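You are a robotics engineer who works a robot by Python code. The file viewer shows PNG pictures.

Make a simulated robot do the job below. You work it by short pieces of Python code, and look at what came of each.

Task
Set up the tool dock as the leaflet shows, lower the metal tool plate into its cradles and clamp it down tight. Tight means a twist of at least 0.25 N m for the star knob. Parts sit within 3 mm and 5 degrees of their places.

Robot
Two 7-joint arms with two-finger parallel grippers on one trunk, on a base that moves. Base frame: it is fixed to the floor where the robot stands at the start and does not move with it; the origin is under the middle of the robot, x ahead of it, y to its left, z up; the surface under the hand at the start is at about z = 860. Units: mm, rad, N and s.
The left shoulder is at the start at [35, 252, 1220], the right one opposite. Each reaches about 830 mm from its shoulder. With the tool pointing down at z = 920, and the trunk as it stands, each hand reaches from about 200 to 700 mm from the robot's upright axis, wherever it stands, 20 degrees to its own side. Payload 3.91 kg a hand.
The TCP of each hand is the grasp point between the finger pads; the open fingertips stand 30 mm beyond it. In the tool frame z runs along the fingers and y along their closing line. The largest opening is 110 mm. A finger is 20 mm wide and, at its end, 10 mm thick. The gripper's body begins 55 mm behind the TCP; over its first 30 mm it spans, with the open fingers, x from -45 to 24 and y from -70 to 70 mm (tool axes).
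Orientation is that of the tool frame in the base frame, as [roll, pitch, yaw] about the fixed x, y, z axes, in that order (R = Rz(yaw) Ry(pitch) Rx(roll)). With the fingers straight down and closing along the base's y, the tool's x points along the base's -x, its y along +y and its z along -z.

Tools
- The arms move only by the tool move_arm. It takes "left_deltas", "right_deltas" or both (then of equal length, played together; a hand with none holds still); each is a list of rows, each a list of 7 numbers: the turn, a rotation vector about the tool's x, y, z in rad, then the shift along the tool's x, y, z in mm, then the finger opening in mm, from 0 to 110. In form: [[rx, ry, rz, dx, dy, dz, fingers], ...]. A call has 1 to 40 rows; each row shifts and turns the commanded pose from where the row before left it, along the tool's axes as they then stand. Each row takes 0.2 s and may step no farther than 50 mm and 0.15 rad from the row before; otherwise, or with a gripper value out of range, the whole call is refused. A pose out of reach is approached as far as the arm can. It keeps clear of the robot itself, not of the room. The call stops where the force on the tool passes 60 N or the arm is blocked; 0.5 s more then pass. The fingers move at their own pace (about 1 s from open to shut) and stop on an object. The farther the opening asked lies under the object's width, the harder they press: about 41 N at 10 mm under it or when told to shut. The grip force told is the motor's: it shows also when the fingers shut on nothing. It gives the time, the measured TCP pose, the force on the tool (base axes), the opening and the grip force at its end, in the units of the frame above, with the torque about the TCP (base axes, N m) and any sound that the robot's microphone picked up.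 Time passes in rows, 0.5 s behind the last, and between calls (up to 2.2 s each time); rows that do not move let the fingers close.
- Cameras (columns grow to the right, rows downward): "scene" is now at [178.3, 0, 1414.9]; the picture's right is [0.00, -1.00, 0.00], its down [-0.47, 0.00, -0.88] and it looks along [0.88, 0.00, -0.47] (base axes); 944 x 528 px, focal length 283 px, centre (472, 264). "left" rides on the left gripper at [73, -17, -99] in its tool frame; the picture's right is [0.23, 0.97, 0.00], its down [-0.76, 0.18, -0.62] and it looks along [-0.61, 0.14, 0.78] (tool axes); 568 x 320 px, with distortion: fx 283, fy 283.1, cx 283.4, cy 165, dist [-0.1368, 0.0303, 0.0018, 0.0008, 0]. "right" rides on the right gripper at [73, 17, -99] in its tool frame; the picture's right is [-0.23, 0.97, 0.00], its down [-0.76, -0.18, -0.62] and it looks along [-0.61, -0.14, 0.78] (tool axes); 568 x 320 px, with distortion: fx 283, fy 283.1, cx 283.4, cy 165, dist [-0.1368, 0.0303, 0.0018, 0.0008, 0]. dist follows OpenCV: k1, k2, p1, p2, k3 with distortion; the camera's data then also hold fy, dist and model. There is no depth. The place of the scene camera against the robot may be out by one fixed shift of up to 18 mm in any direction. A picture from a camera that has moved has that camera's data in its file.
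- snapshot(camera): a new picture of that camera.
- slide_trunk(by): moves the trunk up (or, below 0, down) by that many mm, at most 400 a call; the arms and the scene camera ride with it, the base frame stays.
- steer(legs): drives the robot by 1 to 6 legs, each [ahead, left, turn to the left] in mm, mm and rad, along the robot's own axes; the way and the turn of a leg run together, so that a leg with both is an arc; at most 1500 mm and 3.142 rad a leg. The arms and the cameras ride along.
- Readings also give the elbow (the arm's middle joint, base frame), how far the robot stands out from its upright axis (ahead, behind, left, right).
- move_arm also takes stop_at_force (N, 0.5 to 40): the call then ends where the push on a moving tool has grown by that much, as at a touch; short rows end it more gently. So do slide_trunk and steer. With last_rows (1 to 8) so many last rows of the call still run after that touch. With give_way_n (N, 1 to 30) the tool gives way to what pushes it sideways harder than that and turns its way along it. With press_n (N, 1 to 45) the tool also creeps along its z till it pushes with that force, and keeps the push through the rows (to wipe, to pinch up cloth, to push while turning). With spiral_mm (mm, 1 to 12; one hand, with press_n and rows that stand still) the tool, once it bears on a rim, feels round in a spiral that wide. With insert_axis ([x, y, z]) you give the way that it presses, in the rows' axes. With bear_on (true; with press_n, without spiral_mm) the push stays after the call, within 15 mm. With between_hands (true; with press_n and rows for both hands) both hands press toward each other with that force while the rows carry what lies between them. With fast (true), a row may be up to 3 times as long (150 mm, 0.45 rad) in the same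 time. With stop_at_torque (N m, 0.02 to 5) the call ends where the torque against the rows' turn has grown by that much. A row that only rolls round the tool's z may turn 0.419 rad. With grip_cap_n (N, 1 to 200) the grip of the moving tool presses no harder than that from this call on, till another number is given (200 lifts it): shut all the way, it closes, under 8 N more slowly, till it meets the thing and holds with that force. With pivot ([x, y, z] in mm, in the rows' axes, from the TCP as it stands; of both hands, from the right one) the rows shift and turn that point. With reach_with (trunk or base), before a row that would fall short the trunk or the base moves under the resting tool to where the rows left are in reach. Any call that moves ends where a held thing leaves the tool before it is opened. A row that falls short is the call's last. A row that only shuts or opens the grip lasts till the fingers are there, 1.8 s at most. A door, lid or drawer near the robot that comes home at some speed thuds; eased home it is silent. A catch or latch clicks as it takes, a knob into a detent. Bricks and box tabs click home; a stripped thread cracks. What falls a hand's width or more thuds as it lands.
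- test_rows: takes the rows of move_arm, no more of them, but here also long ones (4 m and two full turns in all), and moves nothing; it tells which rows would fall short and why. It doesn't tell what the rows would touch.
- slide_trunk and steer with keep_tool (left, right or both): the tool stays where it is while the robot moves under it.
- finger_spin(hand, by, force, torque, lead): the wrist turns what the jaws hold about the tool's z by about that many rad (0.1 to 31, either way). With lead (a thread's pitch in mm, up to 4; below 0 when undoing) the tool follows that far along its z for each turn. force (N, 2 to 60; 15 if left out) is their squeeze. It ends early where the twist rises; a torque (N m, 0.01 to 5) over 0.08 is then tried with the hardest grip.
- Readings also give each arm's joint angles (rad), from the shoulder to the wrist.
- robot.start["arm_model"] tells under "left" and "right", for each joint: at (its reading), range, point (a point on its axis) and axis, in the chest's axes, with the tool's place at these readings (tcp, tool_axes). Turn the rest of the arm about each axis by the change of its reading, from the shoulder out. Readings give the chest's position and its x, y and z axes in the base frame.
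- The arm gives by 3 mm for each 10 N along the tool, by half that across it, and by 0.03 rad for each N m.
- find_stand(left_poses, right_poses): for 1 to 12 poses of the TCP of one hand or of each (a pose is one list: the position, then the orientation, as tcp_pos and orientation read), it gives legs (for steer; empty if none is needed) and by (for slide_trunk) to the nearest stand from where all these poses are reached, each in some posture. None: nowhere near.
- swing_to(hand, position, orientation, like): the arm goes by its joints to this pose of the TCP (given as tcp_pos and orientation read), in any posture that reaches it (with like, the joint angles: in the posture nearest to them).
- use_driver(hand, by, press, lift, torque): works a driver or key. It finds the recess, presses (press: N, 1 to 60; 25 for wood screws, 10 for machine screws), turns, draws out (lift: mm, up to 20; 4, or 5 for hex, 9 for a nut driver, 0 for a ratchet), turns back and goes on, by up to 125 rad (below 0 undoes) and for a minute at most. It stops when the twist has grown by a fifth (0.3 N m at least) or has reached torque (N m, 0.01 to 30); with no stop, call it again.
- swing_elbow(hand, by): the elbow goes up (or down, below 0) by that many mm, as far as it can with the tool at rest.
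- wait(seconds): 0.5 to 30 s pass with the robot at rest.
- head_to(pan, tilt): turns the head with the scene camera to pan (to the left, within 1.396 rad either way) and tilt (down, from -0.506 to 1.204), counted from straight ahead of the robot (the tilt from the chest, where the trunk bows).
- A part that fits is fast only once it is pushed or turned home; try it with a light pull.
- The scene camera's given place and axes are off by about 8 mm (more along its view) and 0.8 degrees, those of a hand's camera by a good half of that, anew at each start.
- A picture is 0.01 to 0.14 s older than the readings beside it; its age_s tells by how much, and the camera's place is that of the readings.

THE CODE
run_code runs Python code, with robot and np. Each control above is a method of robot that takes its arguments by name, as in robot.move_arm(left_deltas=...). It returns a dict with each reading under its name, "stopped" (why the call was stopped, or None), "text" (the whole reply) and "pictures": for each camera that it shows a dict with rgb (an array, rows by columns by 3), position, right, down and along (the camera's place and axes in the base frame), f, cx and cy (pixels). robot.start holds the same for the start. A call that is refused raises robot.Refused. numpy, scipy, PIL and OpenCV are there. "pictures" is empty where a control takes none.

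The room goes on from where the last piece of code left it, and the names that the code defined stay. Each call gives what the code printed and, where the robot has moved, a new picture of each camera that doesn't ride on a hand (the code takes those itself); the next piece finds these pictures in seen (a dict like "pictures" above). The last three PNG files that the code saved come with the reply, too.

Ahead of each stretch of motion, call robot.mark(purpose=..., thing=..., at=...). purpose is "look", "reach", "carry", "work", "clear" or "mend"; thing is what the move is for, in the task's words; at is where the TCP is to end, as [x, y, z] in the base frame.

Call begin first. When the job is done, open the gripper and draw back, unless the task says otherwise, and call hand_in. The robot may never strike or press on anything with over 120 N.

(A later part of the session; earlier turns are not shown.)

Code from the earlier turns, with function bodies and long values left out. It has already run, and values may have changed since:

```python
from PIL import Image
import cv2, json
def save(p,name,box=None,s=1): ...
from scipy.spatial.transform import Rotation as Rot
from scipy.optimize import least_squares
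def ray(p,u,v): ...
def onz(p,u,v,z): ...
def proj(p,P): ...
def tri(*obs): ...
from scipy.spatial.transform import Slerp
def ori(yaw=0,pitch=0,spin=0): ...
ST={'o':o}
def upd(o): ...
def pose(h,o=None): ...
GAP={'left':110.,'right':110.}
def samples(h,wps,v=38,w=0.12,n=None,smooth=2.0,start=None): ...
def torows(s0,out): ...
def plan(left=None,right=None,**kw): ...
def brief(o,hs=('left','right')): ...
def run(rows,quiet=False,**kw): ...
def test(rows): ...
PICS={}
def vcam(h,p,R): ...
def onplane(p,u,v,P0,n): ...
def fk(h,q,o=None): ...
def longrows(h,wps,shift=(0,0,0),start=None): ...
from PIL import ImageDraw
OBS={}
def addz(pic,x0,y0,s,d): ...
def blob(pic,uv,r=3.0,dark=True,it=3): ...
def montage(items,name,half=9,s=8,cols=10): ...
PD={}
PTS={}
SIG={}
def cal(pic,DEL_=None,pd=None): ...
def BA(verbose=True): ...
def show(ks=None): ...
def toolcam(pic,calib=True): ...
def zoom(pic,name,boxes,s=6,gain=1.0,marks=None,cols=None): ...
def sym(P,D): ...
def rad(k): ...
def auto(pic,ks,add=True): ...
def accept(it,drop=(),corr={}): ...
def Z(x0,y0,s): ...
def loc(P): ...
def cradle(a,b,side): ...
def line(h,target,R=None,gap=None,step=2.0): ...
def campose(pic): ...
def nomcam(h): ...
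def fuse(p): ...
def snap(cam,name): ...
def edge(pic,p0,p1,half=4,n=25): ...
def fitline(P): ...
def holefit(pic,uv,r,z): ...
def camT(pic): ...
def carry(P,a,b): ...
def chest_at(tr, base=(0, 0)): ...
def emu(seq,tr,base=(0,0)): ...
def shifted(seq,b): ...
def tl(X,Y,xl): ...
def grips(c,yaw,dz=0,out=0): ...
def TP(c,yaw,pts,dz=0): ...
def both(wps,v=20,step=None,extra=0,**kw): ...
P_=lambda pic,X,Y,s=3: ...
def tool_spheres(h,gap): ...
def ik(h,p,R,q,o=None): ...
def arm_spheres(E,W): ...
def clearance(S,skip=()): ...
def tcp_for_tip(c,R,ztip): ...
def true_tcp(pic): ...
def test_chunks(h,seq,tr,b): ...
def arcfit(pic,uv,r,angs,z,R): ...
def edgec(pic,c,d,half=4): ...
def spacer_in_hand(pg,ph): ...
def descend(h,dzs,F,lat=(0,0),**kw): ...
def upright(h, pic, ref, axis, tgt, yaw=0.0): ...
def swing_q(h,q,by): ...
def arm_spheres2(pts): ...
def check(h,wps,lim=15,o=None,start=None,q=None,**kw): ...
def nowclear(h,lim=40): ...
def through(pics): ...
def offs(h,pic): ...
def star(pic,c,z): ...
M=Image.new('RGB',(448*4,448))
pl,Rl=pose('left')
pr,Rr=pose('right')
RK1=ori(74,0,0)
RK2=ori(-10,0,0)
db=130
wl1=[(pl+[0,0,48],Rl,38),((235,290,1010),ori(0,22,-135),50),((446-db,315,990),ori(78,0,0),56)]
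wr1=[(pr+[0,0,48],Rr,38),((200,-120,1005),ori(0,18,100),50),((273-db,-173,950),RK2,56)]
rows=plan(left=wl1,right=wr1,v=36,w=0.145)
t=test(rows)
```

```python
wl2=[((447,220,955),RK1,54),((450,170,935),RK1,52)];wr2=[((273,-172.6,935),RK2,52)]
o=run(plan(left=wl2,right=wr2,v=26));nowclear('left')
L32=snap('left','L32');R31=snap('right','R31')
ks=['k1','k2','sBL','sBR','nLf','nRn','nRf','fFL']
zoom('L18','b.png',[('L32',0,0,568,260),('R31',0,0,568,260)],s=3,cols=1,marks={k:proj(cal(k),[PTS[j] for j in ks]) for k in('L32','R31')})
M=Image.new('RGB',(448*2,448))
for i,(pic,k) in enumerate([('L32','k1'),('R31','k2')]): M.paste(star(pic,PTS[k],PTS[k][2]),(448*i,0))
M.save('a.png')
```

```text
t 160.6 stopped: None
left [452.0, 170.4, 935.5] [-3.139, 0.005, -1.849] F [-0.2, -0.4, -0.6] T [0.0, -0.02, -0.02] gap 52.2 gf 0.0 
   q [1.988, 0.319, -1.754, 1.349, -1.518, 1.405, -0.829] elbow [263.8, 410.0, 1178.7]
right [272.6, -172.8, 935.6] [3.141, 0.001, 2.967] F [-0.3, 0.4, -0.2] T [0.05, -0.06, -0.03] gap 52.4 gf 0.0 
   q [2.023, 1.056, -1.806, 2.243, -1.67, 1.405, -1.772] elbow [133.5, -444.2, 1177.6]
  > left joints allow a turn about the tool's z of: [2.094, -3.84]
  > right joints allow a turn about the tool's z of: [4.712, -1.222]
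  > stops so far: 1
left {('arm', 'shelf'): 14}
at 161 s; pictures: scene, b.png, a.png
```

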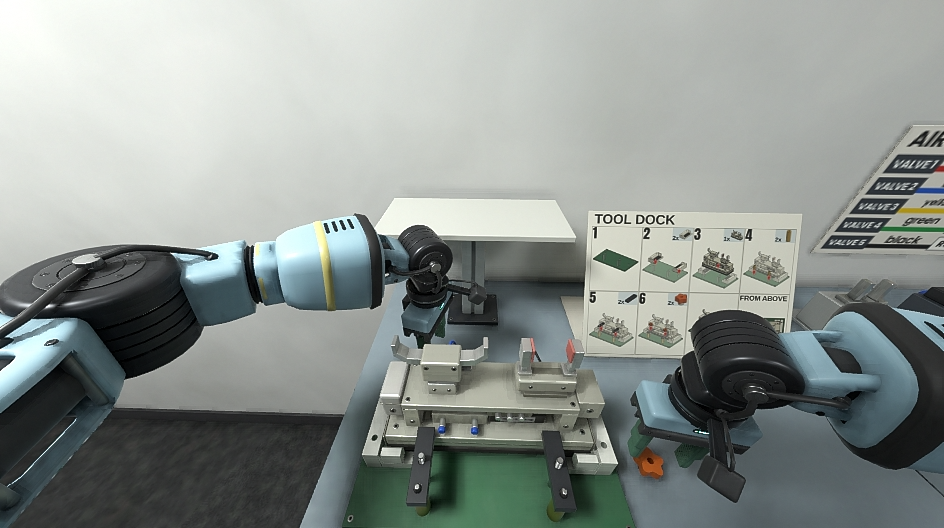

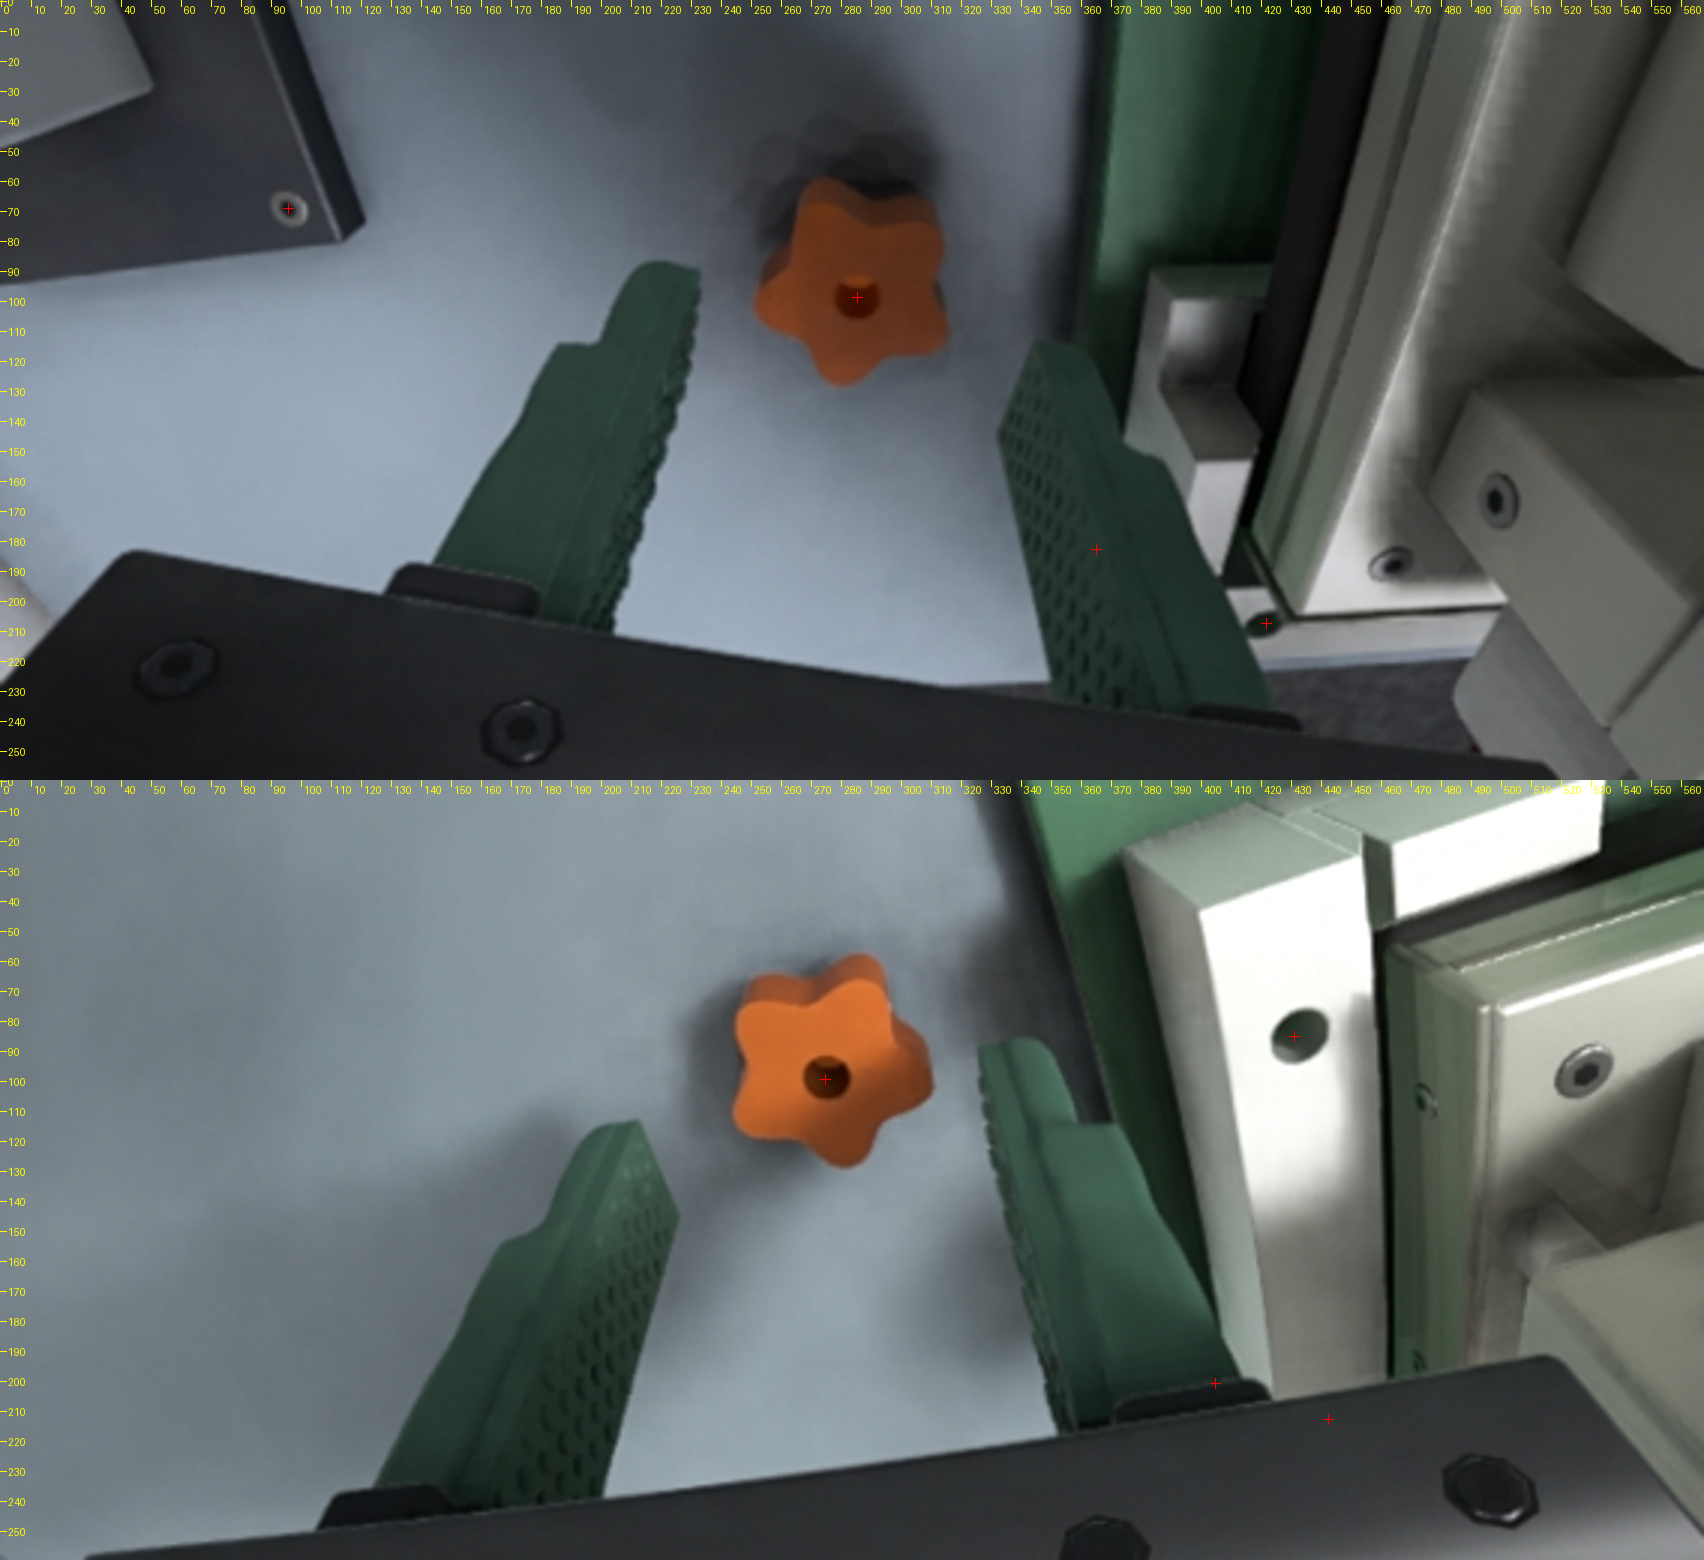

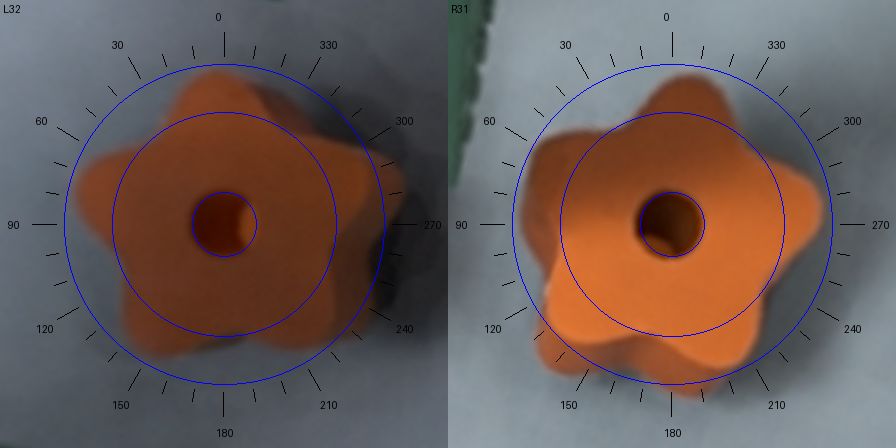

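```python
OBS[('L32','k1')]=np.array([857/3-.5,296.5/3-.5]);OBS[('R31','k2')]=np.array([827/3-.5,(1077.5-780)/3-.5]);OBS[('R31','nRn')]=np.array([1300/3-.5,(1036-780)/3-.5]);it=auto('L32',['fFL']);BA(False)
RK1=ori(75.5,0,0);RK2=ori(-9,0,0);W={}
for h,pic,k,Rk in(('left','L32','k1',RK1),('right','R31','k2',RK2)):
    pt,Rt=true_tcp(pic);p,R=pose(h);kk=onz(cal(pic),*OBS[(pic,k)],887.1);d=kk+[0,0,15]-pt;print(h,kk,d);W[h]=[(p+d*[1,1,0.5],Rk,50),(p+d,Rk,48)]
o=run(plan(left=W['left'],right=W['right'],v=12,smooth=1.5))
L33=snap('left','L33');R32=snap('right','R32')
def ringfit(pic,z,R=4.05,uv=None):
    c=cal(pic)
    for _ in range(2):
        C=onz(c,*uv,z);W=[]
        for a in np.linspace(0,2*np.pi,24,endpoint=False):
            q=proj(c,C+[R*np.cos(a),R*np.sin(a),0])[0];d=q-uv;d/=np.linalg.norm(d);W.append(onz(c,*edgec(pic,q,d,half=2.5),z)[:2])
        W=np.array(W);s=least_squares(lambda x:np.linalg.norm(W-x[:2],axis=1)-x[2],[*C[:2],R],loss='soft_l1',f_scale=.08);uv=proj(c,[[*s.x[:2],z]])[0]
    return np.array([*s.x[:2],z]),s.x[2],uv
def intool(pic,P): pt,Rt=true_tcp(pic);return Rt.T@(np.array(P)-pt)
mk={}
for pic,k in(('L33','k1'),('R32','k2')):
    C,r,uv=ringfit(pic,887.1,uv=proj(cal(pic),PTS[k])[0]);print(pic,C,r,intool(pic,C));mk[pic]=[uv]
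zoom('L18','b.png',[('L33',190,50,370,200),('R32',190,50,370,200)],s=5,gain=1.3,marks=mk)
```

```text
left [452.46 168.26 887.1 ] [  0.25  -1.23 -34.04]
right [ 272.73 -172.5   887.1 ] [ -0.74   1.4  -33.29]
t 162.3 stopped: None
left [452.8, 168.2, 901.2] [3.138, -0.005, -1.826] F [0.2, -0.5, -0.4] T [-0.01, 0.04, -0.01] gap 48.5 gf 0.1 
   q [1.941, 0.304, -1.792, 1.314, -1.531, 1.342, -0.822] elbow [267.9, 404.0, 1160.4]
right [271.8, -172.3, 901.4] [3.14, 0.003, 2.979] F [0.3, 1.1, 0.1] T [-0.02, -0.01, -0.01] gap 48.0 gf 0.1 
   q [1.948, 1.038, -1.84, 2.22, -1.756, 1.349, -1.773] elbow [140.8, -443.0, 1164.5]
  > left joints allow a turn about the tool's z of: [2.094, -3.84]
  > right joints allow a turn about the tool's z of: [4.712, -1.222]
  > stops so far: 1
L33 [452.51 167.63 887.1 ] 4.131376024730298 [ 0.25 -0.12 14.04]
R32 [ 273.3  -173.14  887.1 ] 4.238794301650218 [-0.43 -0.03 14.76]
at 162 s; pictures: scene, b.png
```

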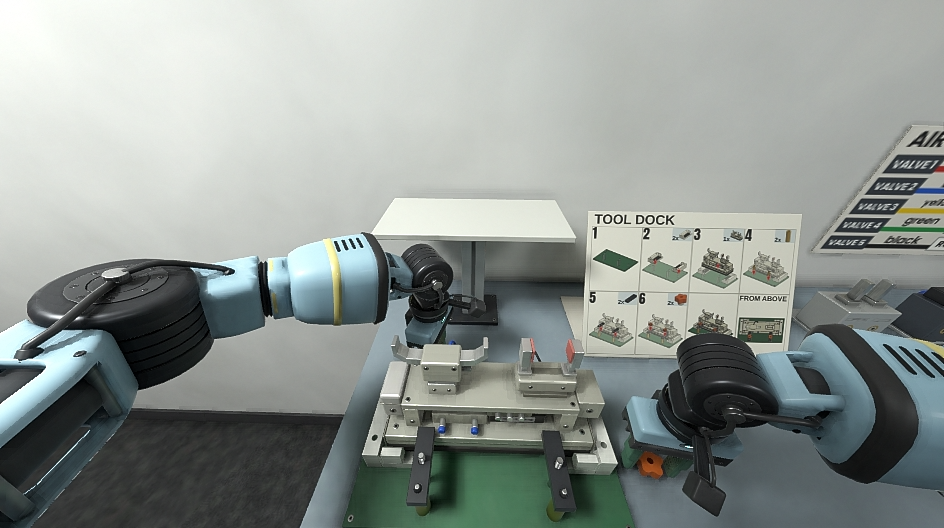

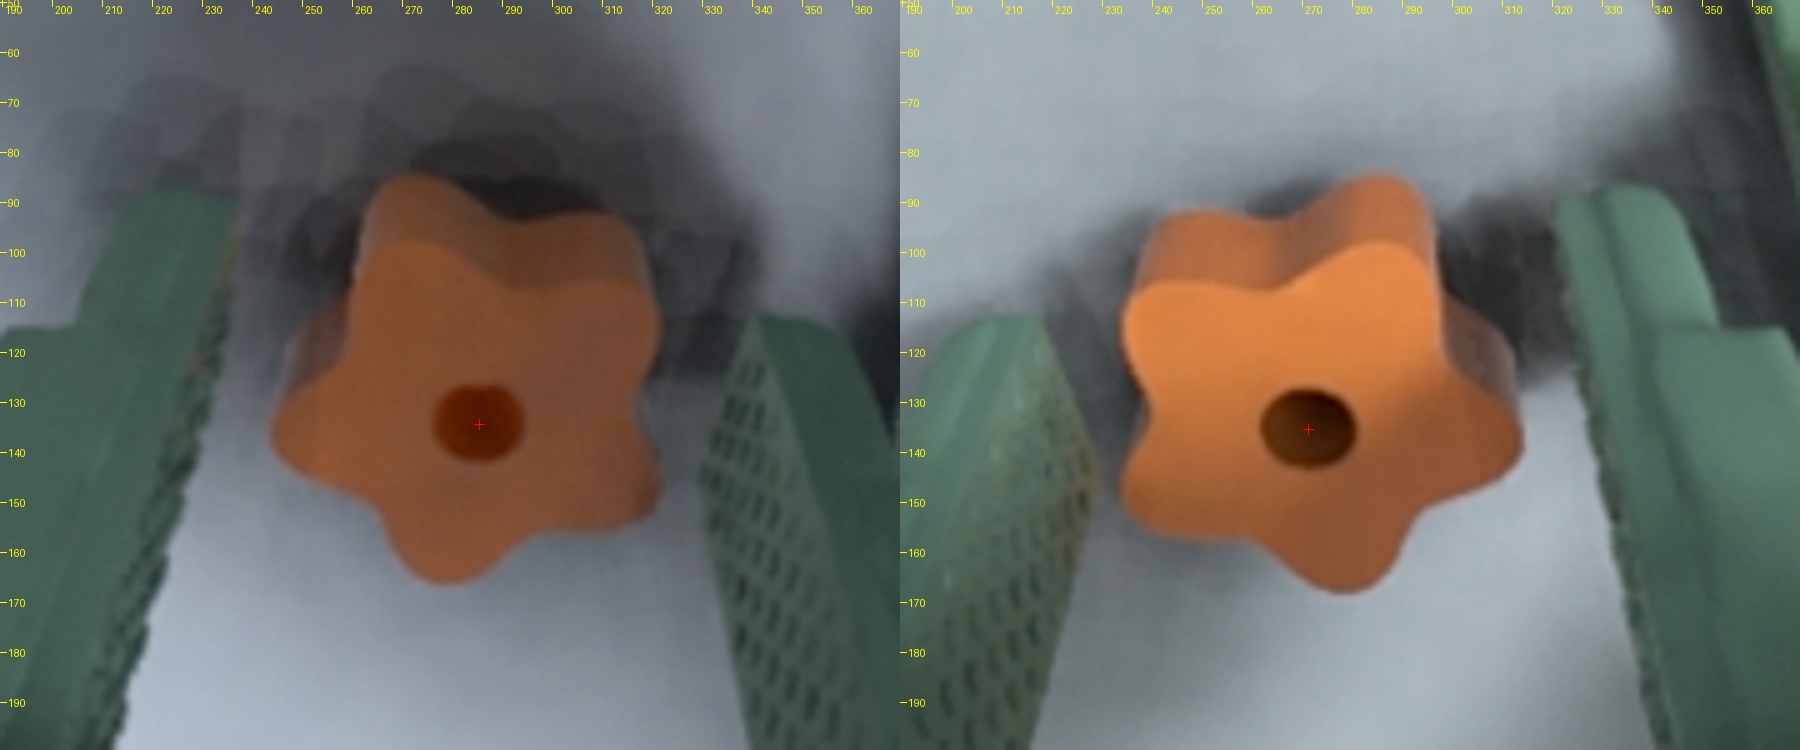

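```python
o=run({'left_deltas':[[0,0,0,0,0,0,0]],'right_deltas':[[0,0,0,0,0,0,0]]})
L34=snap('left','L34');R33=snap('right','R33');KN={}
for h,pic in(('left','L34'),('right','R33')):
    C,r,uv=ringfit(pic,887.1,uv=mk['L33' if h=='left' else 'R32'][0]);print(pic,C,r,intool(pic,C));KN[h]=dict(pg=pic,C=C,uv=uv)
pl,Rl=pose('left');pr,Rr=pose('right');RS=ori(36,0,0)
wl=[(pl+[-3,3,32],Rl),((444,290,975),Rl),((340,315,1015),ori(50,0,0)),((232,262,1020),RS),((238,170,1015),RS),((244.2,153.2,1003),RS,0,12)]
wr=[(pr+[0,0,40],Rr),((250,-165,1015),ori(15,0,0)),((238,-45,1017),RS),((244.1,-22.3,1003),RS,0,12)]
GAP['left']=GAP['right']=36;check('left',wl,v=32);check('right',wr,v=32);GAP['left']=GAP['right']=0
rows=plan(left=wl,right=wr,v=32);t=test(rows)
zoom('L18','b.png',[('L34',190,50,370,200),('R33',190,50,370,200)],s=4,gain=1.3)
```

```text
t 163.1 stopped: None
left [452.9, 168.3, 900.7] [3.136, -0.005, -1.826] F [-0.3, 0.5, -0.3] T [-0.02, 0.0, 0.0] gap 35.1 gf 40.8 
   q [1.941, 0.304, -1.792, 1.314, -1.531, 1.342, -0.822] elbow [267.9, 404.0, 1160.4]
right [271.6, -172.9, 902.9] [3.14, 0.003, 2.979] F [0.1, -0.8, 0.5] T [0.0, -0.01, -0.01] gap 34.9 gf 41.3 
   q [1.95, 1.038, -1.838, 2.22, -1.752, 1.351, -1.775] elbow [137.4, -441.7, 1163.6]
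  > left joints allow a turn about the tool's z of: [2.094, -3.84]
  > right joints allow a turn about the tool's z of: [4.712, -1.222]
  > stops so far: 1
L34 [452.56 167.46 887.1 ] 4.122304826483578 [ 0.54 -0.17 13.55]
R33 [ 272.85 -173.28  887.1 ] 4.2165073852784305 [-0.45  0.04 15.78]
left 20 rows; end q [ 2.15  0.47 -1.7   2.17 -1.46  1.44 -0.84] elbow [ 247.  460. 1230.] err 0.0 {('arm', 'shelf'): (13, 1)}
right 13 rows; end q [ 2.12  0.59 -1.67  2.23 -1.48  1.48 -2.13] elbow [ 235. -330. 1219.] err 0.0 {}
20 rows: every row is in reach
at 163 s; pictures: scene, b.png
```

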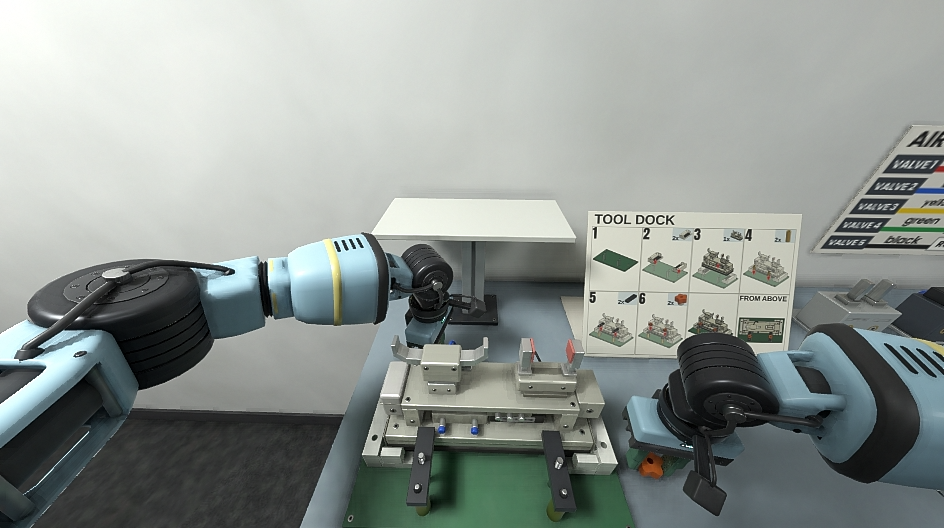

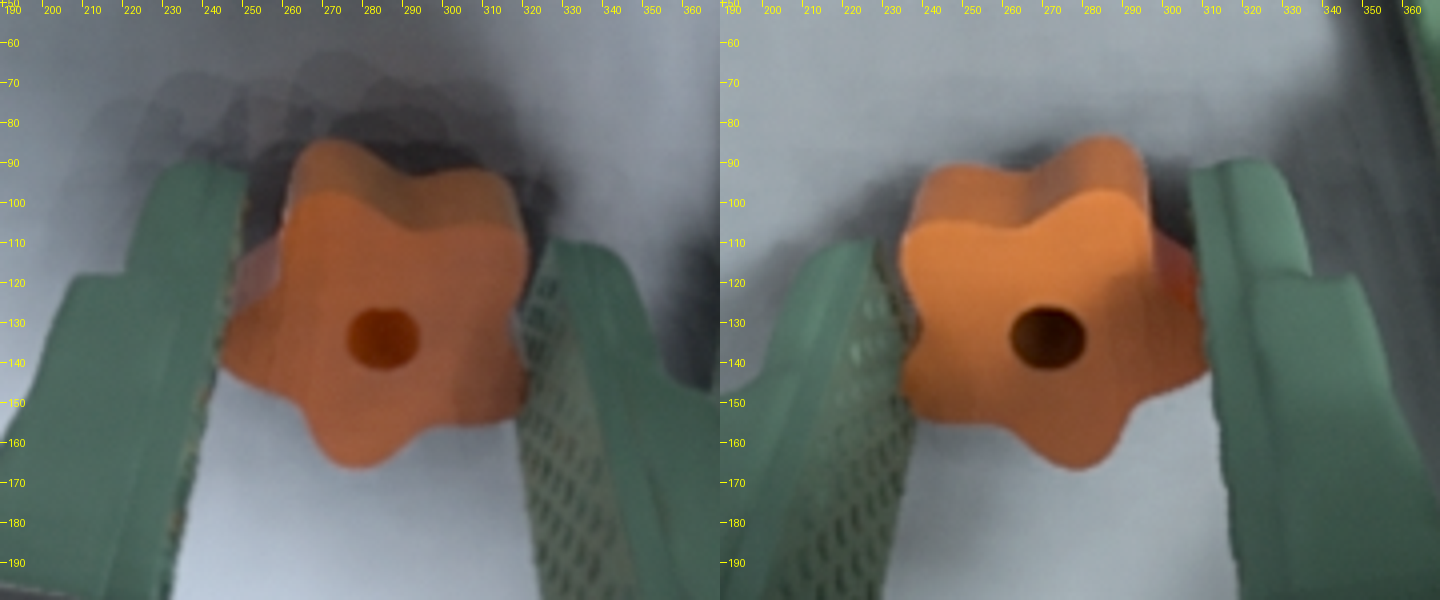

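```python
robot.mark(purpose='carry',thing='star knobs',at=[244.2,153.2,996])
o=run(rows);L35=snap('left','L35');R34=snap('right','R34')
ks=['poL','stL','poR','stR','sFL','sFR','nLn','nRn']
zoom('L18','b.png',[('L35',0,0,568,260),('R34',0,0,568,260)],s=3,cols=1,gain=1.2,marks={k:proj(cal(k),[PTS[j] for j in ks]) for k in('L35','R34')})
```

```text
t 167.6 stopped: None
left [244.9, 152.4, 1003.2] [3.139, 0.001, -2.515] F [-0.2, 0.9, -0.4] T [0.0, 0.0, 0.01] gap 35.1 gf 41.6 
   q [2.194, 0.469, -1.695, 2.175, -1.433, 1.445, -0.833] elbow [249.4, 461.7, 1227.9]
right [245.4, -20.4, 1001.1] [3.139, -0.003, -2.512] F [1.0, 0.4, -0.1] T [-0.02, -0.04, 0.01] gap 34.9 gf 40.9 
   q [2.171, 0.585, -1.679, 2.232, -1.445, 1.471, -2.135] elbow [233.8, -327.4, 1219.6]
  > left joints allow a turn about the tool's z of: [2.094, -3.84]
  > right joints allow a turn about the tool's z of: [5.585, -0.873]
  > stops so far: 1
at 168 s; pictures: scene, b.png
```

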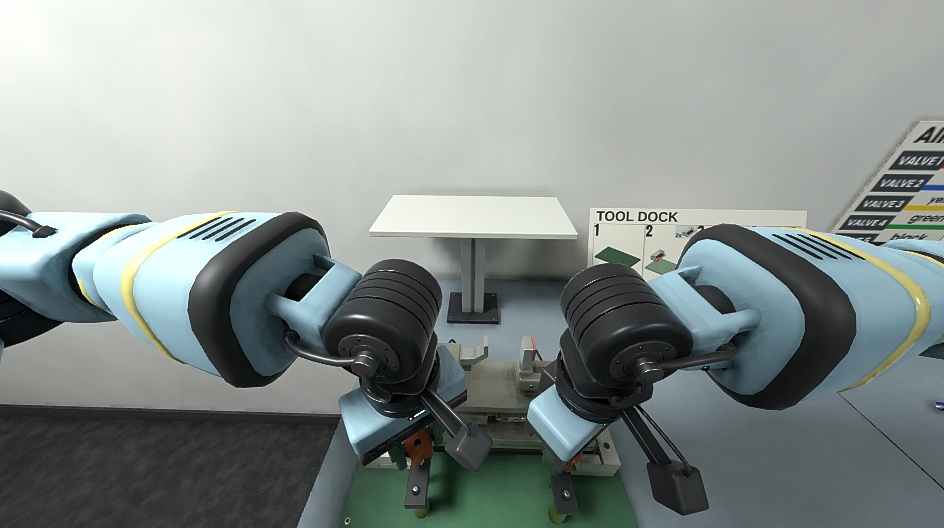

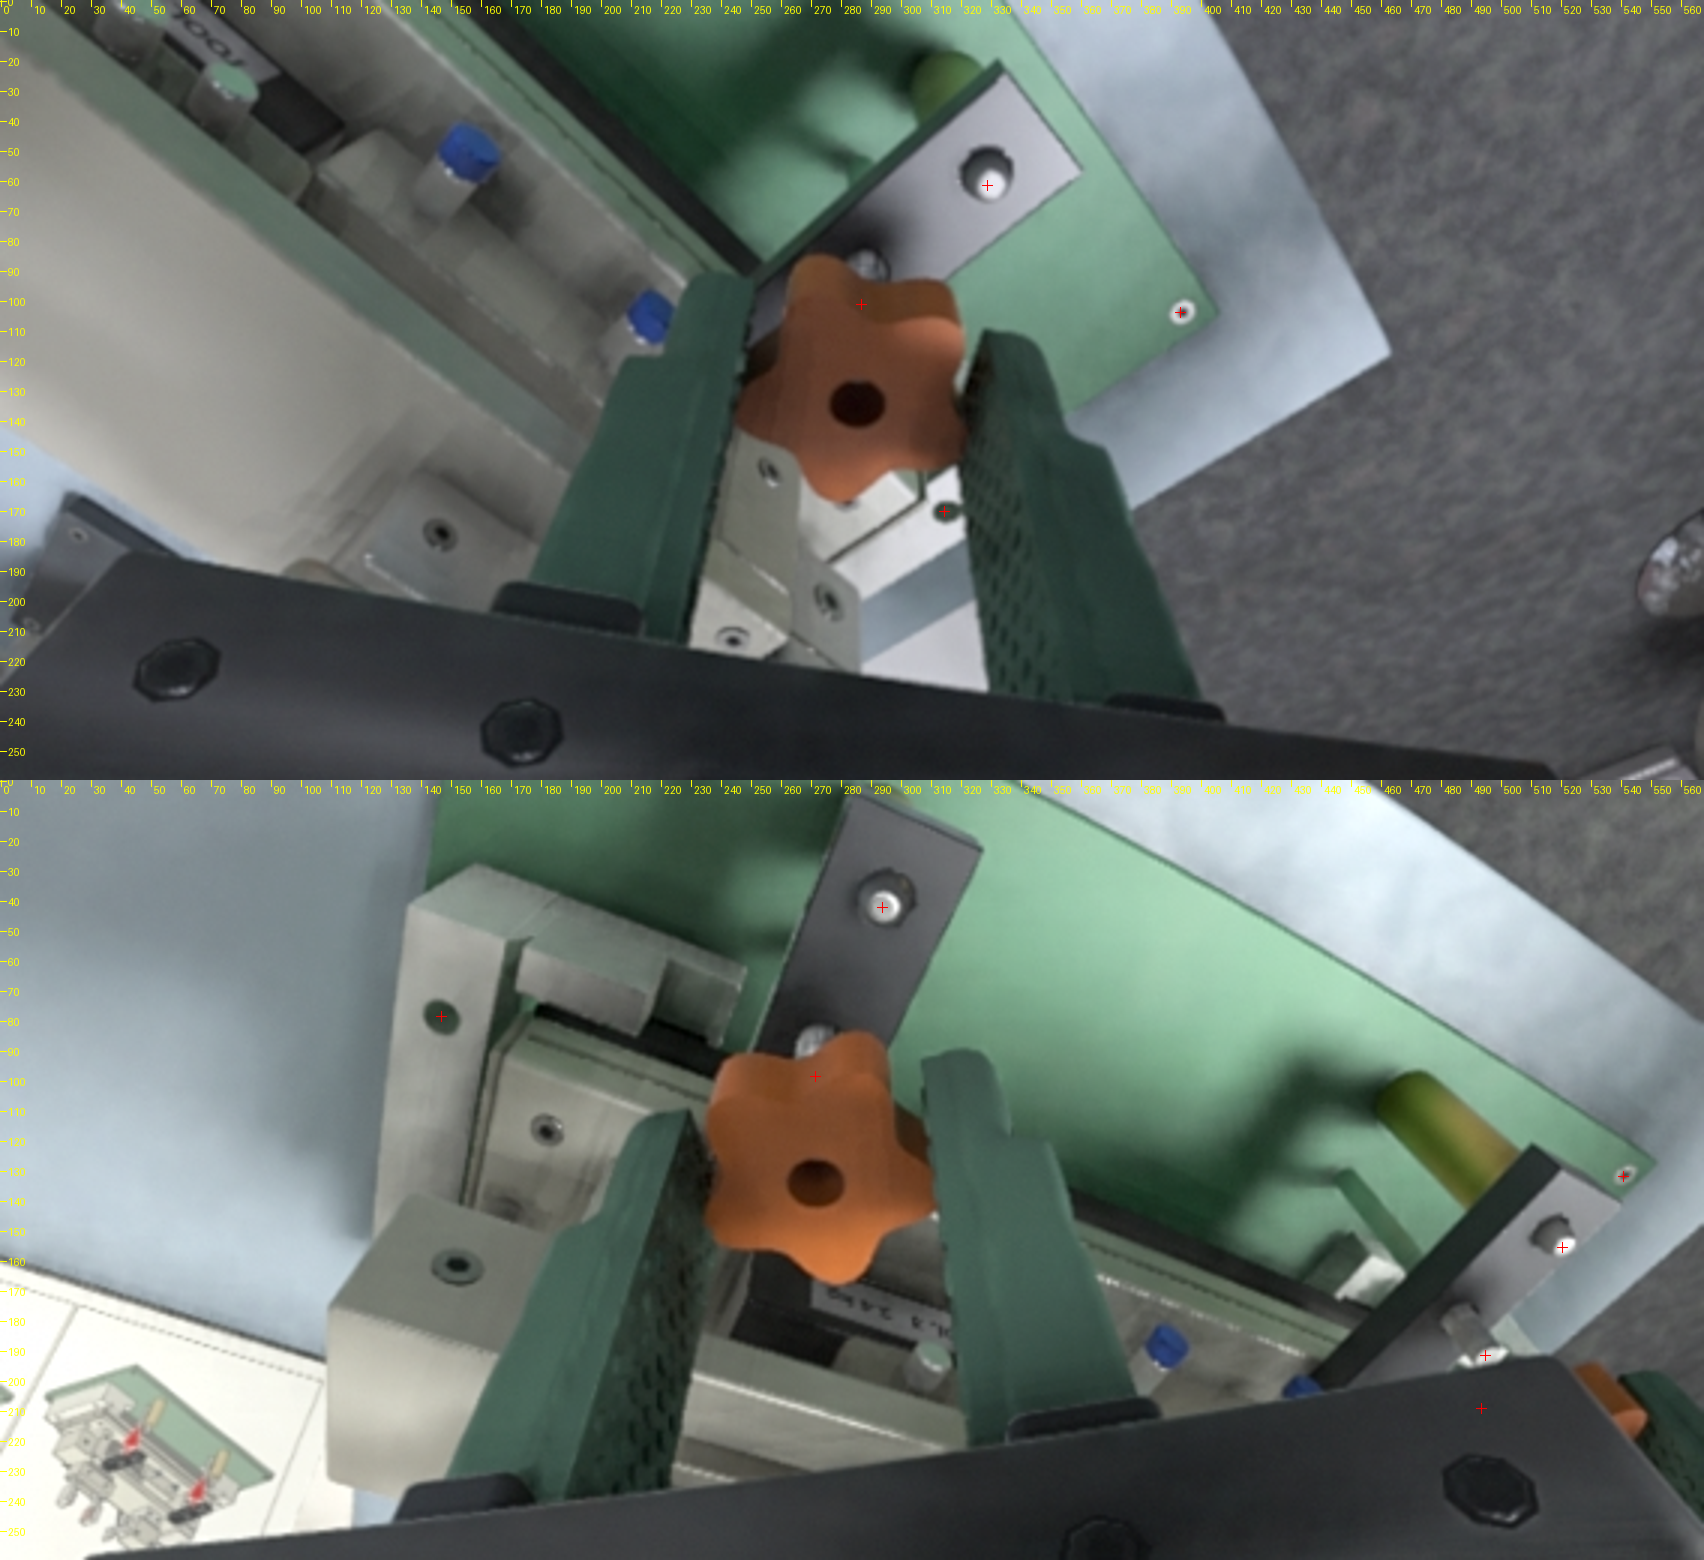

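```python
OBS[('L35','poL')]=np.array([991/3-.5,184/3-.5]);OBS[('L35','nLn')]=np.array([946/3-.5,511/3-.5]);OBS[('L35','sFL')]=blob('L35',(393.5,103.5),2.4)
OBS[('R34','poR')]=np.array([883.5/3-.5,(906-780)/3-.5]);OBS[('R34','nRn')]=np.array([441/3-.5,(1017-780)/3-.5]);OBS[('R34','sFL')]=blob('R34',(541.3,131),1.8);OBS[('R34','poL')]=np.array([1564/3-.5,(1245-780)/3-.5])
SIG[('L35','poL')]=SIG[('R34','poR')]=0.4
BA(False);print(PD['L35'],PD['R34'])
ZK={'left':13.9,'right':15.3}
def knob_now(h,pic):
    pt,Rt=true_tcp(pic);C,r,uv=ringfit(pic,pt[2]-ZK[h],uv=KN[h]['uv']);st=PTS['stL' if h=='left' else 'stR']
    d=st-(C+27*Rt[:,2]);print(h,'bore',C,'r',round(r,2),'in tool',intool(pic,C),'hub to stud',d,'tool z',Rt[:,2].round(4).tolist());return d
dl=knob_now('left','L35');dr=knob_now('right','R34')
montage([(a,b,OBS[(a,b)]) for a,b in OBS if a in('L35','R34')],'a.png',half=12,s=8,cols=7)
```

```text
[ 0.34 -0.11 -0.08 -0.   -0.    0.  ] [ 0.17 -0.01 -0.15  0.    0.   -0.  ]
left bore [244.64 152.17 989.11] r 4.16 in tool [ 0.28 -0.14 13.9 ] hub to stud [-0.66  0.95 -7.98] tool z [0.0009, 0.0023, -1.0]
right bore [245.56 -20.52 986.51] r 4.19 in tool [-0.18  0.14 15.3 ] hub to stud [-1.43 -1.84 -5.24] tool z [-0.0063, -0.0001, -1.0]
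at 168 s; pictures: a.png
```

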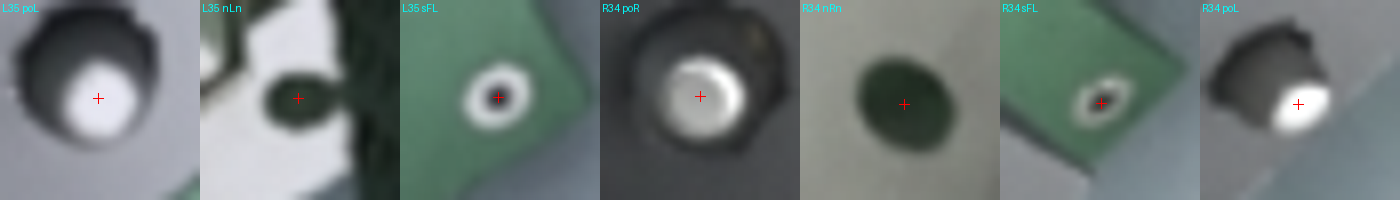

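```python
print(pose('left'),pose('right'),GAP)
print(dl,dr,ZK)
print(ST['o'].keys())
print(ST['o']['text'][:1500])
pL=snap('left','L36'); pR=snap('right','R35'); pS=snap('scene','S18')
from PIL import Image
im=np.hstack([pL['rgb'],pR['rgb']])
Image.fromarray(im).resize((im.shape[1]*3//2,im.shape[0]*3//2),Image.LANCZOS).save('both.png')
```

```text
(array([ 244.9,  152.4, 1003.2]), array([[-0.81, -0.59, -0.  ],
       [-0.59,  0.81,  0.  ],
       [-0.  ,  0.  , -1.  ]])) (array([ 245.4,  -20.4, 1001.1]), array([[-0.81, -0.59, -0.  ],
       [-0.59,  0.81,  0.  ],
       [ 0.  ,  0.  , -1.  ]])) {'left': 0.0, 'right': 0.0}
[-0.66  0.95 -7.98] [-1.43 -1.84 -5.24] {'left': 13.9, 'right': 15.3}
dict_keys(['stopped', 'text', 'time_s', 'left_tcp_pos', 'left_orientation', 'left_ft_force', 'left_torque', 'left_finger_gap', 'left_gripper_force', 'left_joint angles', 'left_elbow', 'right_tcp_pos', 'right_orientation', 'right_ft_force', 'right_torque', 'right_finger_gap', 'right_gripper_force', 'right_joint angles', 'right_elbow', "left joints allow a turn about the tool's z of", "right joints allow a turn about the tool's z of", 'trunk travel left (down, up)', 'robot x, y, heading', 'stands out', 'chest position', 'chest axes', 'head pan, tilt', 'stops so far', 'pictures'])
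time_s: 167.6
left_tcp_pos: [244.9, 152.4, 1003.2]
left_orientation: [3.139, 0.001, -2.515]
left_ft_force: [-0.2, 0.9, -0.4]
left_torque: [0.0, 0.0, 0.01]
left_finger_gap: 35.1
left_gripper_force: 41.6
left_joint angles: [2.194, 0.469, -1.695, 2.175, -1.433, 1.445, -0.833]
left_elbow: [249.4, 461.7, 1227.9]
right_tcp_pos: [245.4, -20.4, 1001.1]
right_orientation: [3.139, -0.003, -2.512]
right_ft_force: [1.0, 0.4, -0.1]
right_torque: [-0.02, -0.04, 0.01]
right_finger_gap: 34.9
right_gripper_force: 40.9
right_joint angles: [2.171, 0.585, -1.679, 2.232, -1.445, 1.471, -2.135]
right_elbow: [233.8, -327.4, 1219.6]
left joints allow a turn about the tool's z of: [2.094, -3.84]
right joints allow a turn about the tool's z of: [5.585, -0.873]
trunk travel left (down, up): [-435.0, 80.0]
robot x, y, heading: [-108.5, 83.7, 0.001]
stands out: [430.0, 280.0, 438.0, 475.0]
chest position: [-73.0, 81.7, 1175.1]
chest axes: [[0.9157, 0.003, -0.4018], [-0.0033, 1.0, 0.0], [0.4018, 0.0013, 0.9157]]
head pan, tilt: [0.037, 0.611]
stops so far: 1
at 168 s; pictures: both.png
```

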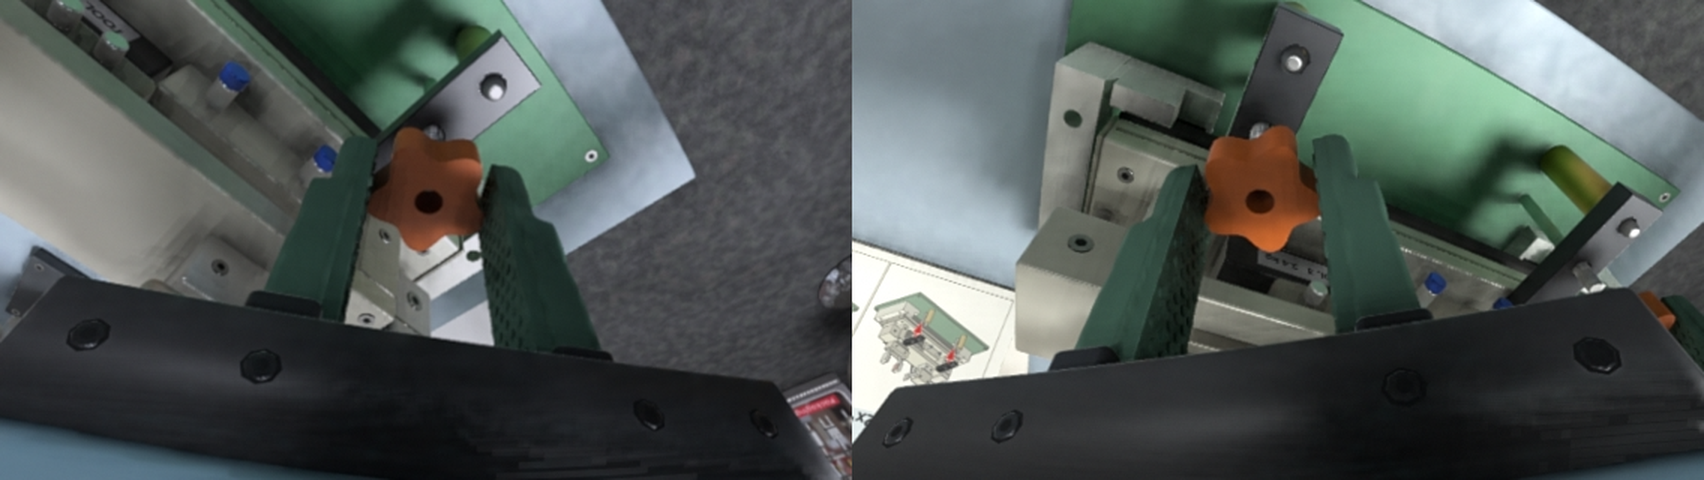

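```python
pl,_=pose('left'); pr,_=pose('right')
tl=pl+np.array(dl)+[0,0,2.0]; tr=pr+np.array(dr)+[0,0,2.0]
robot.mark(purpose='carry',thing='star knobs',at=[float(x) for x in tl-[0,0,3]])
def both(tl,tr,Rl,Rr,n,gl=0,gr=0):
    rows={}
    for h,t,R,g in (('left',tl,Rl,gl),('right',tr,Rr,gr)):
        p0,R0_=pose(h); sl=Slerp([0,1],Rot.from_matrix([R0_,R]))
        rows[h+'_deltas']=torows((p0,R0_),[(p0+(np.array(t)-p0)*k/n,sl(k/n).as_matrix(),g) for k in range(1,n+1)])
    return rows
o=run(both(tl,tr,RS,RS,2),stop_at_force=4)
print(tl,tr)
pL=snap('left','L37'); pR=snap('right','R36')
zoom(pL,'zl.png',[(240,30,370,170)],s=6); zoom(pR,'zr.png',[(210,10,340,170)],s=6)
```

```text
t 168.5 stopped: None
left [242.4, 154.9, 998.2] [-3.135, -0.003, -2.516] F [-0.3, -0.9, -0.1] T [0.0, 0.03, 0.0] gap 35.1 gf 41.1 
   q [2.183, 0.478, -1.702, 2.187, -1.45, 1.433, -0.831] elbow [248.4, 461.9, 1220.8]
right [243.3, -23.0, 1000.1] [3.137, -0.005, -2.512] F [0.6, -0.2, -0.9] T [0.0, -0.01, -0.02] gap 34.9 gf 40.9 
   q [2.166, 0.592, -1.682, 2.239, -1.452, 1.47, -2.135] elbow [233.8, -331.5, 1218.3]
  > left joints allow a turn about the tool's z of: [2.094, -3.84]
  > right joints allow a turn about the tool's z of: [5.585, -0.873]
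  > stops so far: 1
[244.24 153.35 997.22] [243.97 -22.24 997.86]
Traceback (most recent call last):
  File "code86", line 13, in <module>
    zoom(pL,'zl.png',[(240,30,370,170)],s=6); zoom(pR,'zr.png',[(210,10,340,170)],s=6)
    ~~~~^^^^^^^^^^^^^^^^^^^^^^^^^^^^^^^^^^^^
  File "code11", line 7, in zoom
    a=np.asarray(PICS[pc]['rgb'],float);a=(255*np.clip(a/255,0,1)**(1/gain)).astype(np.uint8)
                 ~~~~^^^^
TypeError: unhashable type: 'dict'
at 168 s; pictures: scene
```

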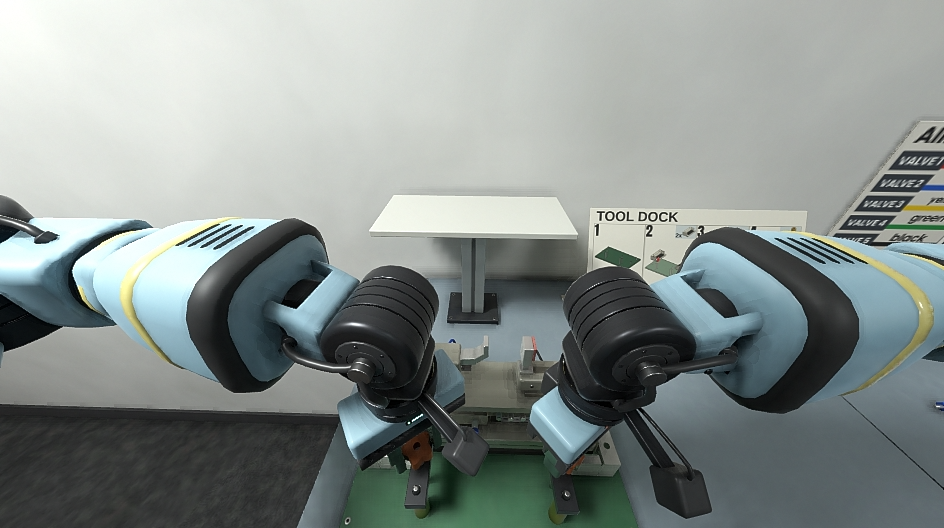

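```python
zoom('L37','zl.png',[(240,30,370,170)],s=6); zoom('R36','zr.png',[(210,10,340,170)],s=6)
print(true_tcp('L37'),true_tcp('R36'))
```

```text
(array([242.5 , 154.4 , 997.74]), array([[-0.81, -0.59,  0.  ],
       [-0.59,  0.81, -0.01],
       [ 0.  , -0.  , -1.  ]])) (array([ 243.71,  -23.47, 1000.17]), array([[-0.81, -0.59, -0.01],
       [-0.59,  0.81, -0.  ],
       [ 0.01,  0.  , -1.  ]]))
at 168 s; pictures: zl.png, zr.png
```

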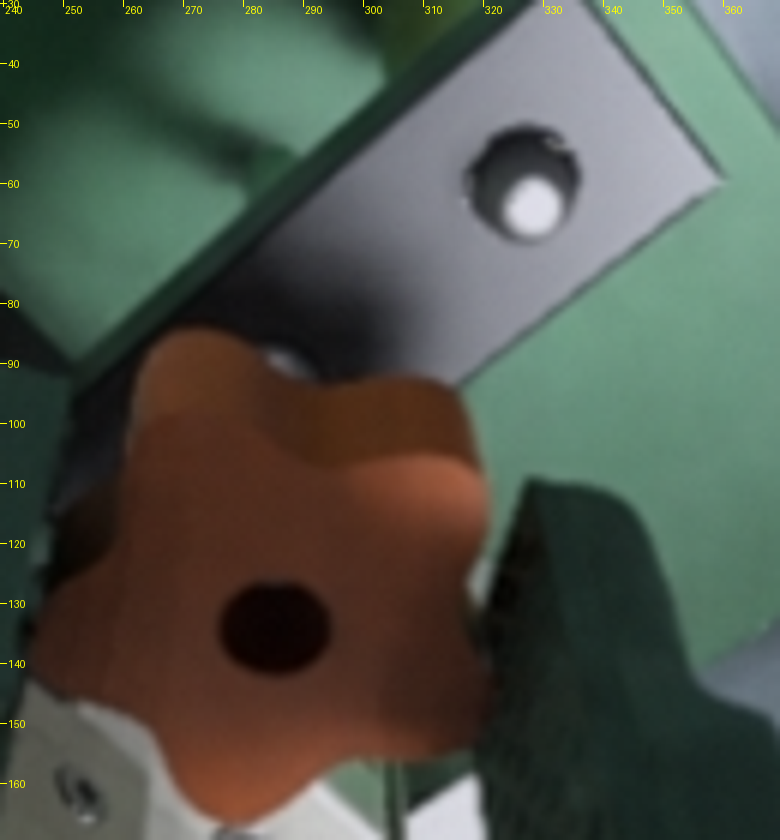

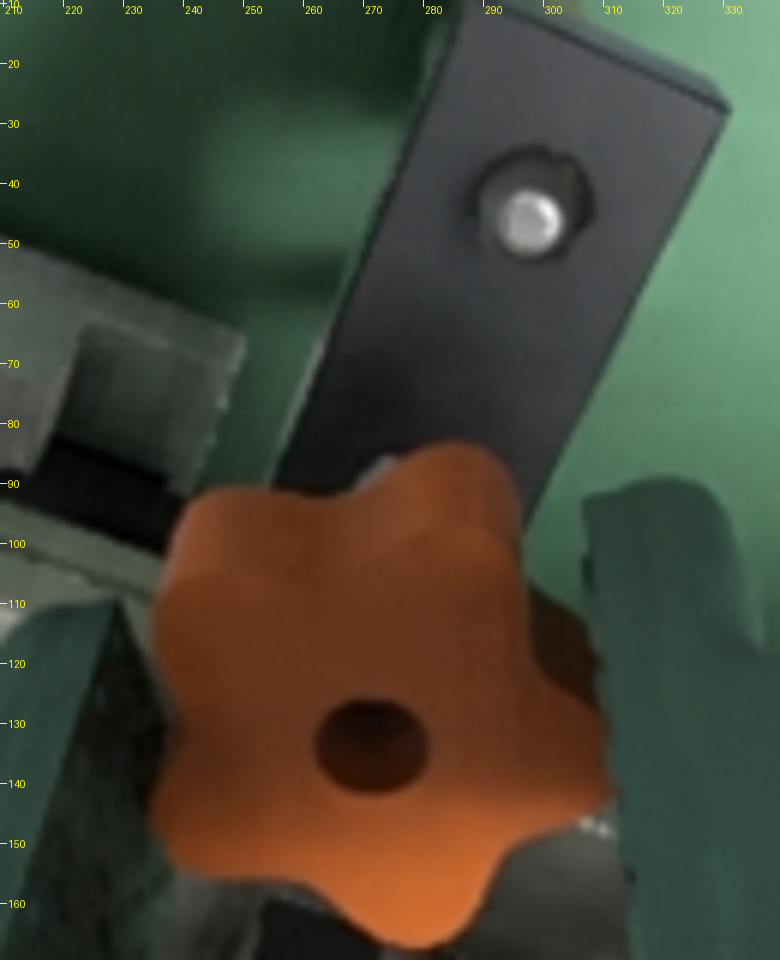

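```python
print({k:np.round(v,1).tolist() for k,v in PTS.items()})
print([ (k,) for k in OBS][-10:] if isinstance(OBS,dict) else OBS[-12:])
for h,p in (('left','L37'),('right','R36')): knob_now(h,p)
```

```text
{'aM': [629.9, -64.1, 873.2], 'aN': [599.8, -65.6, 873.2], 'bN': [680.5, 160.1, 873.2], 'bl1': [568.7, 155.1, 1175.2], 'bl2': [569.3, 109.3, 1175.6], 'c1L': [502.4, 67.5, 900.8], 'c1R': [507.0, -22.3, 900.8], 'c2f': [673.0, 229.6, 900.8], 'c2n': [583.1, 226.2, 900.8], 'cL': [579.3, 199.0, 1174.9], 'cR': [585.6, -19.1, 1174.9], 'dL': [586.7, 201.6, 1218.8], 'dR': [592.9, -21.5, 1218.9], 'fBL': [646.6, 146.2, 873.1], 'fBR': [647.0, 44.4, 873.0], 'fFL': [564.9, 146.2, 873.0], 'fFR': [565.0, 44.5, 873.0], 'hL': [584.3, 226.1, 1192.2], 'hR': [594.3, -48.7, 1201.4], 'k1': [452.5, 168.4, 887.0], 'k2': [272.8, -172.5, 887.1], 'pLf': [371.2, 232.5, 897.5], 'pLn': [281.1, 232.4, 897.5], 'pRf': [371.1, -101.7, 897.5], 'pRn': [280.8, -101.6, 897.5], 'poL': [214.0, 153.1, 946.5], 'sBL': [397.0, 246.1, 873.4], 'sBR': [397.0, -115.6, 873.4], 'sFL': [200.0, 245.8, 873.5], 'sp1': [419.9, -170.4, 917.0], 'sp2': [403.1, -226.1, 917.0], 'stL': [244.0, 153.2, 954.1], 'stR': [244.0, -22.4, 954.3], 'tbL': [578.2, 224.6, 1160.9], 'tbR': [585.6, -44.6, 1161.1], 'gMf': [-9.6, -56.0, 29.0], 'gMi': [23.7, -25.2, -65.2], 'gMn': [9.6, -55.9, 29.1], 'gMo': [23.7, -45.9, -65.2], 'gPf': [-9.6, 56.0, 29.0], 'gPi': [23.6, 25.2, -65.3], 'gPn': [9.6, 55.9, 29.1], 'gPo': [23.6, 45.9, -65.3], 'sFR': [200.0, -115.5, 873.4], 'poR': [214.2, -22.6, 946.3], 'bM': [686.9, 130.5, 873.2], 'e2f': [613.7, 239.9, 900.8], 'nLf': [371.4, 232.4, 913.0], 'nLn': [281.4, 232.2, 912.3], 'nRf': [370.7, -100.9, 913.0], 'nRn': [280.8, -100.9, 913.2]}
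[(('R31', 'k2'),), (('R31', 'nRn'),), (('L32', 'fFL'),), (('L35', 'poL'),), (('L35', 'nLn'),), (('L35', 'sFL'),), (('R34', 'poR'),), (('R34', 'nRn'),), (('R34', 'sFL'),), (('R34', 'poL'),)]
left bore [242.35 154.05 983.84] r 4.14 in tool [ 0.28 -0.14 13.9 ] hub to stud [ 1.64 -0.72 -2.71] tool z [0.0003, -0.0054, -1.0]
right bore [243.67 -23.28 984.87] r 4.19 in tool [-0.18  0.14 15.3 ] hub to stud [ 0.47  0.96 -3.6 ] tool z [-0.0065, -0.0017, -1.0]
at 168 s; pictures: none, as the robot has not moved
```

```python
for pic,k,uv in (('L37','poL',(328.3,63.8)),('R36','poR',(297.5,46.3))):
    c=cal(pic);b=blob(pic,np.array(uv),r=6.5,dark=False)
    print(pic,k,'pred',proj(c,PTS[k])[0],'seen',b,'world',onz(c,*b,PTS[k][2])-PTS[k])
for pic,k in (('L35','poL'),('R34','poR')):
    c=cal(pic);b=blob(pic,OBS[(pic,k)],r=6.5,dark=False);print(pic,OBS[(pic,k)],b,proj(c,PTS[k])[0],PD[pic])
```

```text
L37 poL pred [325.51  64.64] seen [328.64  64.26] world [-1.36  0.89  0.  ]
R36 poR pred [297.5   48.22] seen [299.07  46.15] world [-1.26  0.28  0.  ]
L35 [329.83  60.83] [330.36  61.4 ] [329.64  60.9 ] [ 0.34 -0.11 -0.08 -0.   -0.    0.  ]
R34 [294.   41.5] [295.29  41.41] [293.93  41.67] [ 0.17 -0.01 -0.15  0.    0.   -0.  ]
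at 168 s; pictures: none, as the robot has not moved
```

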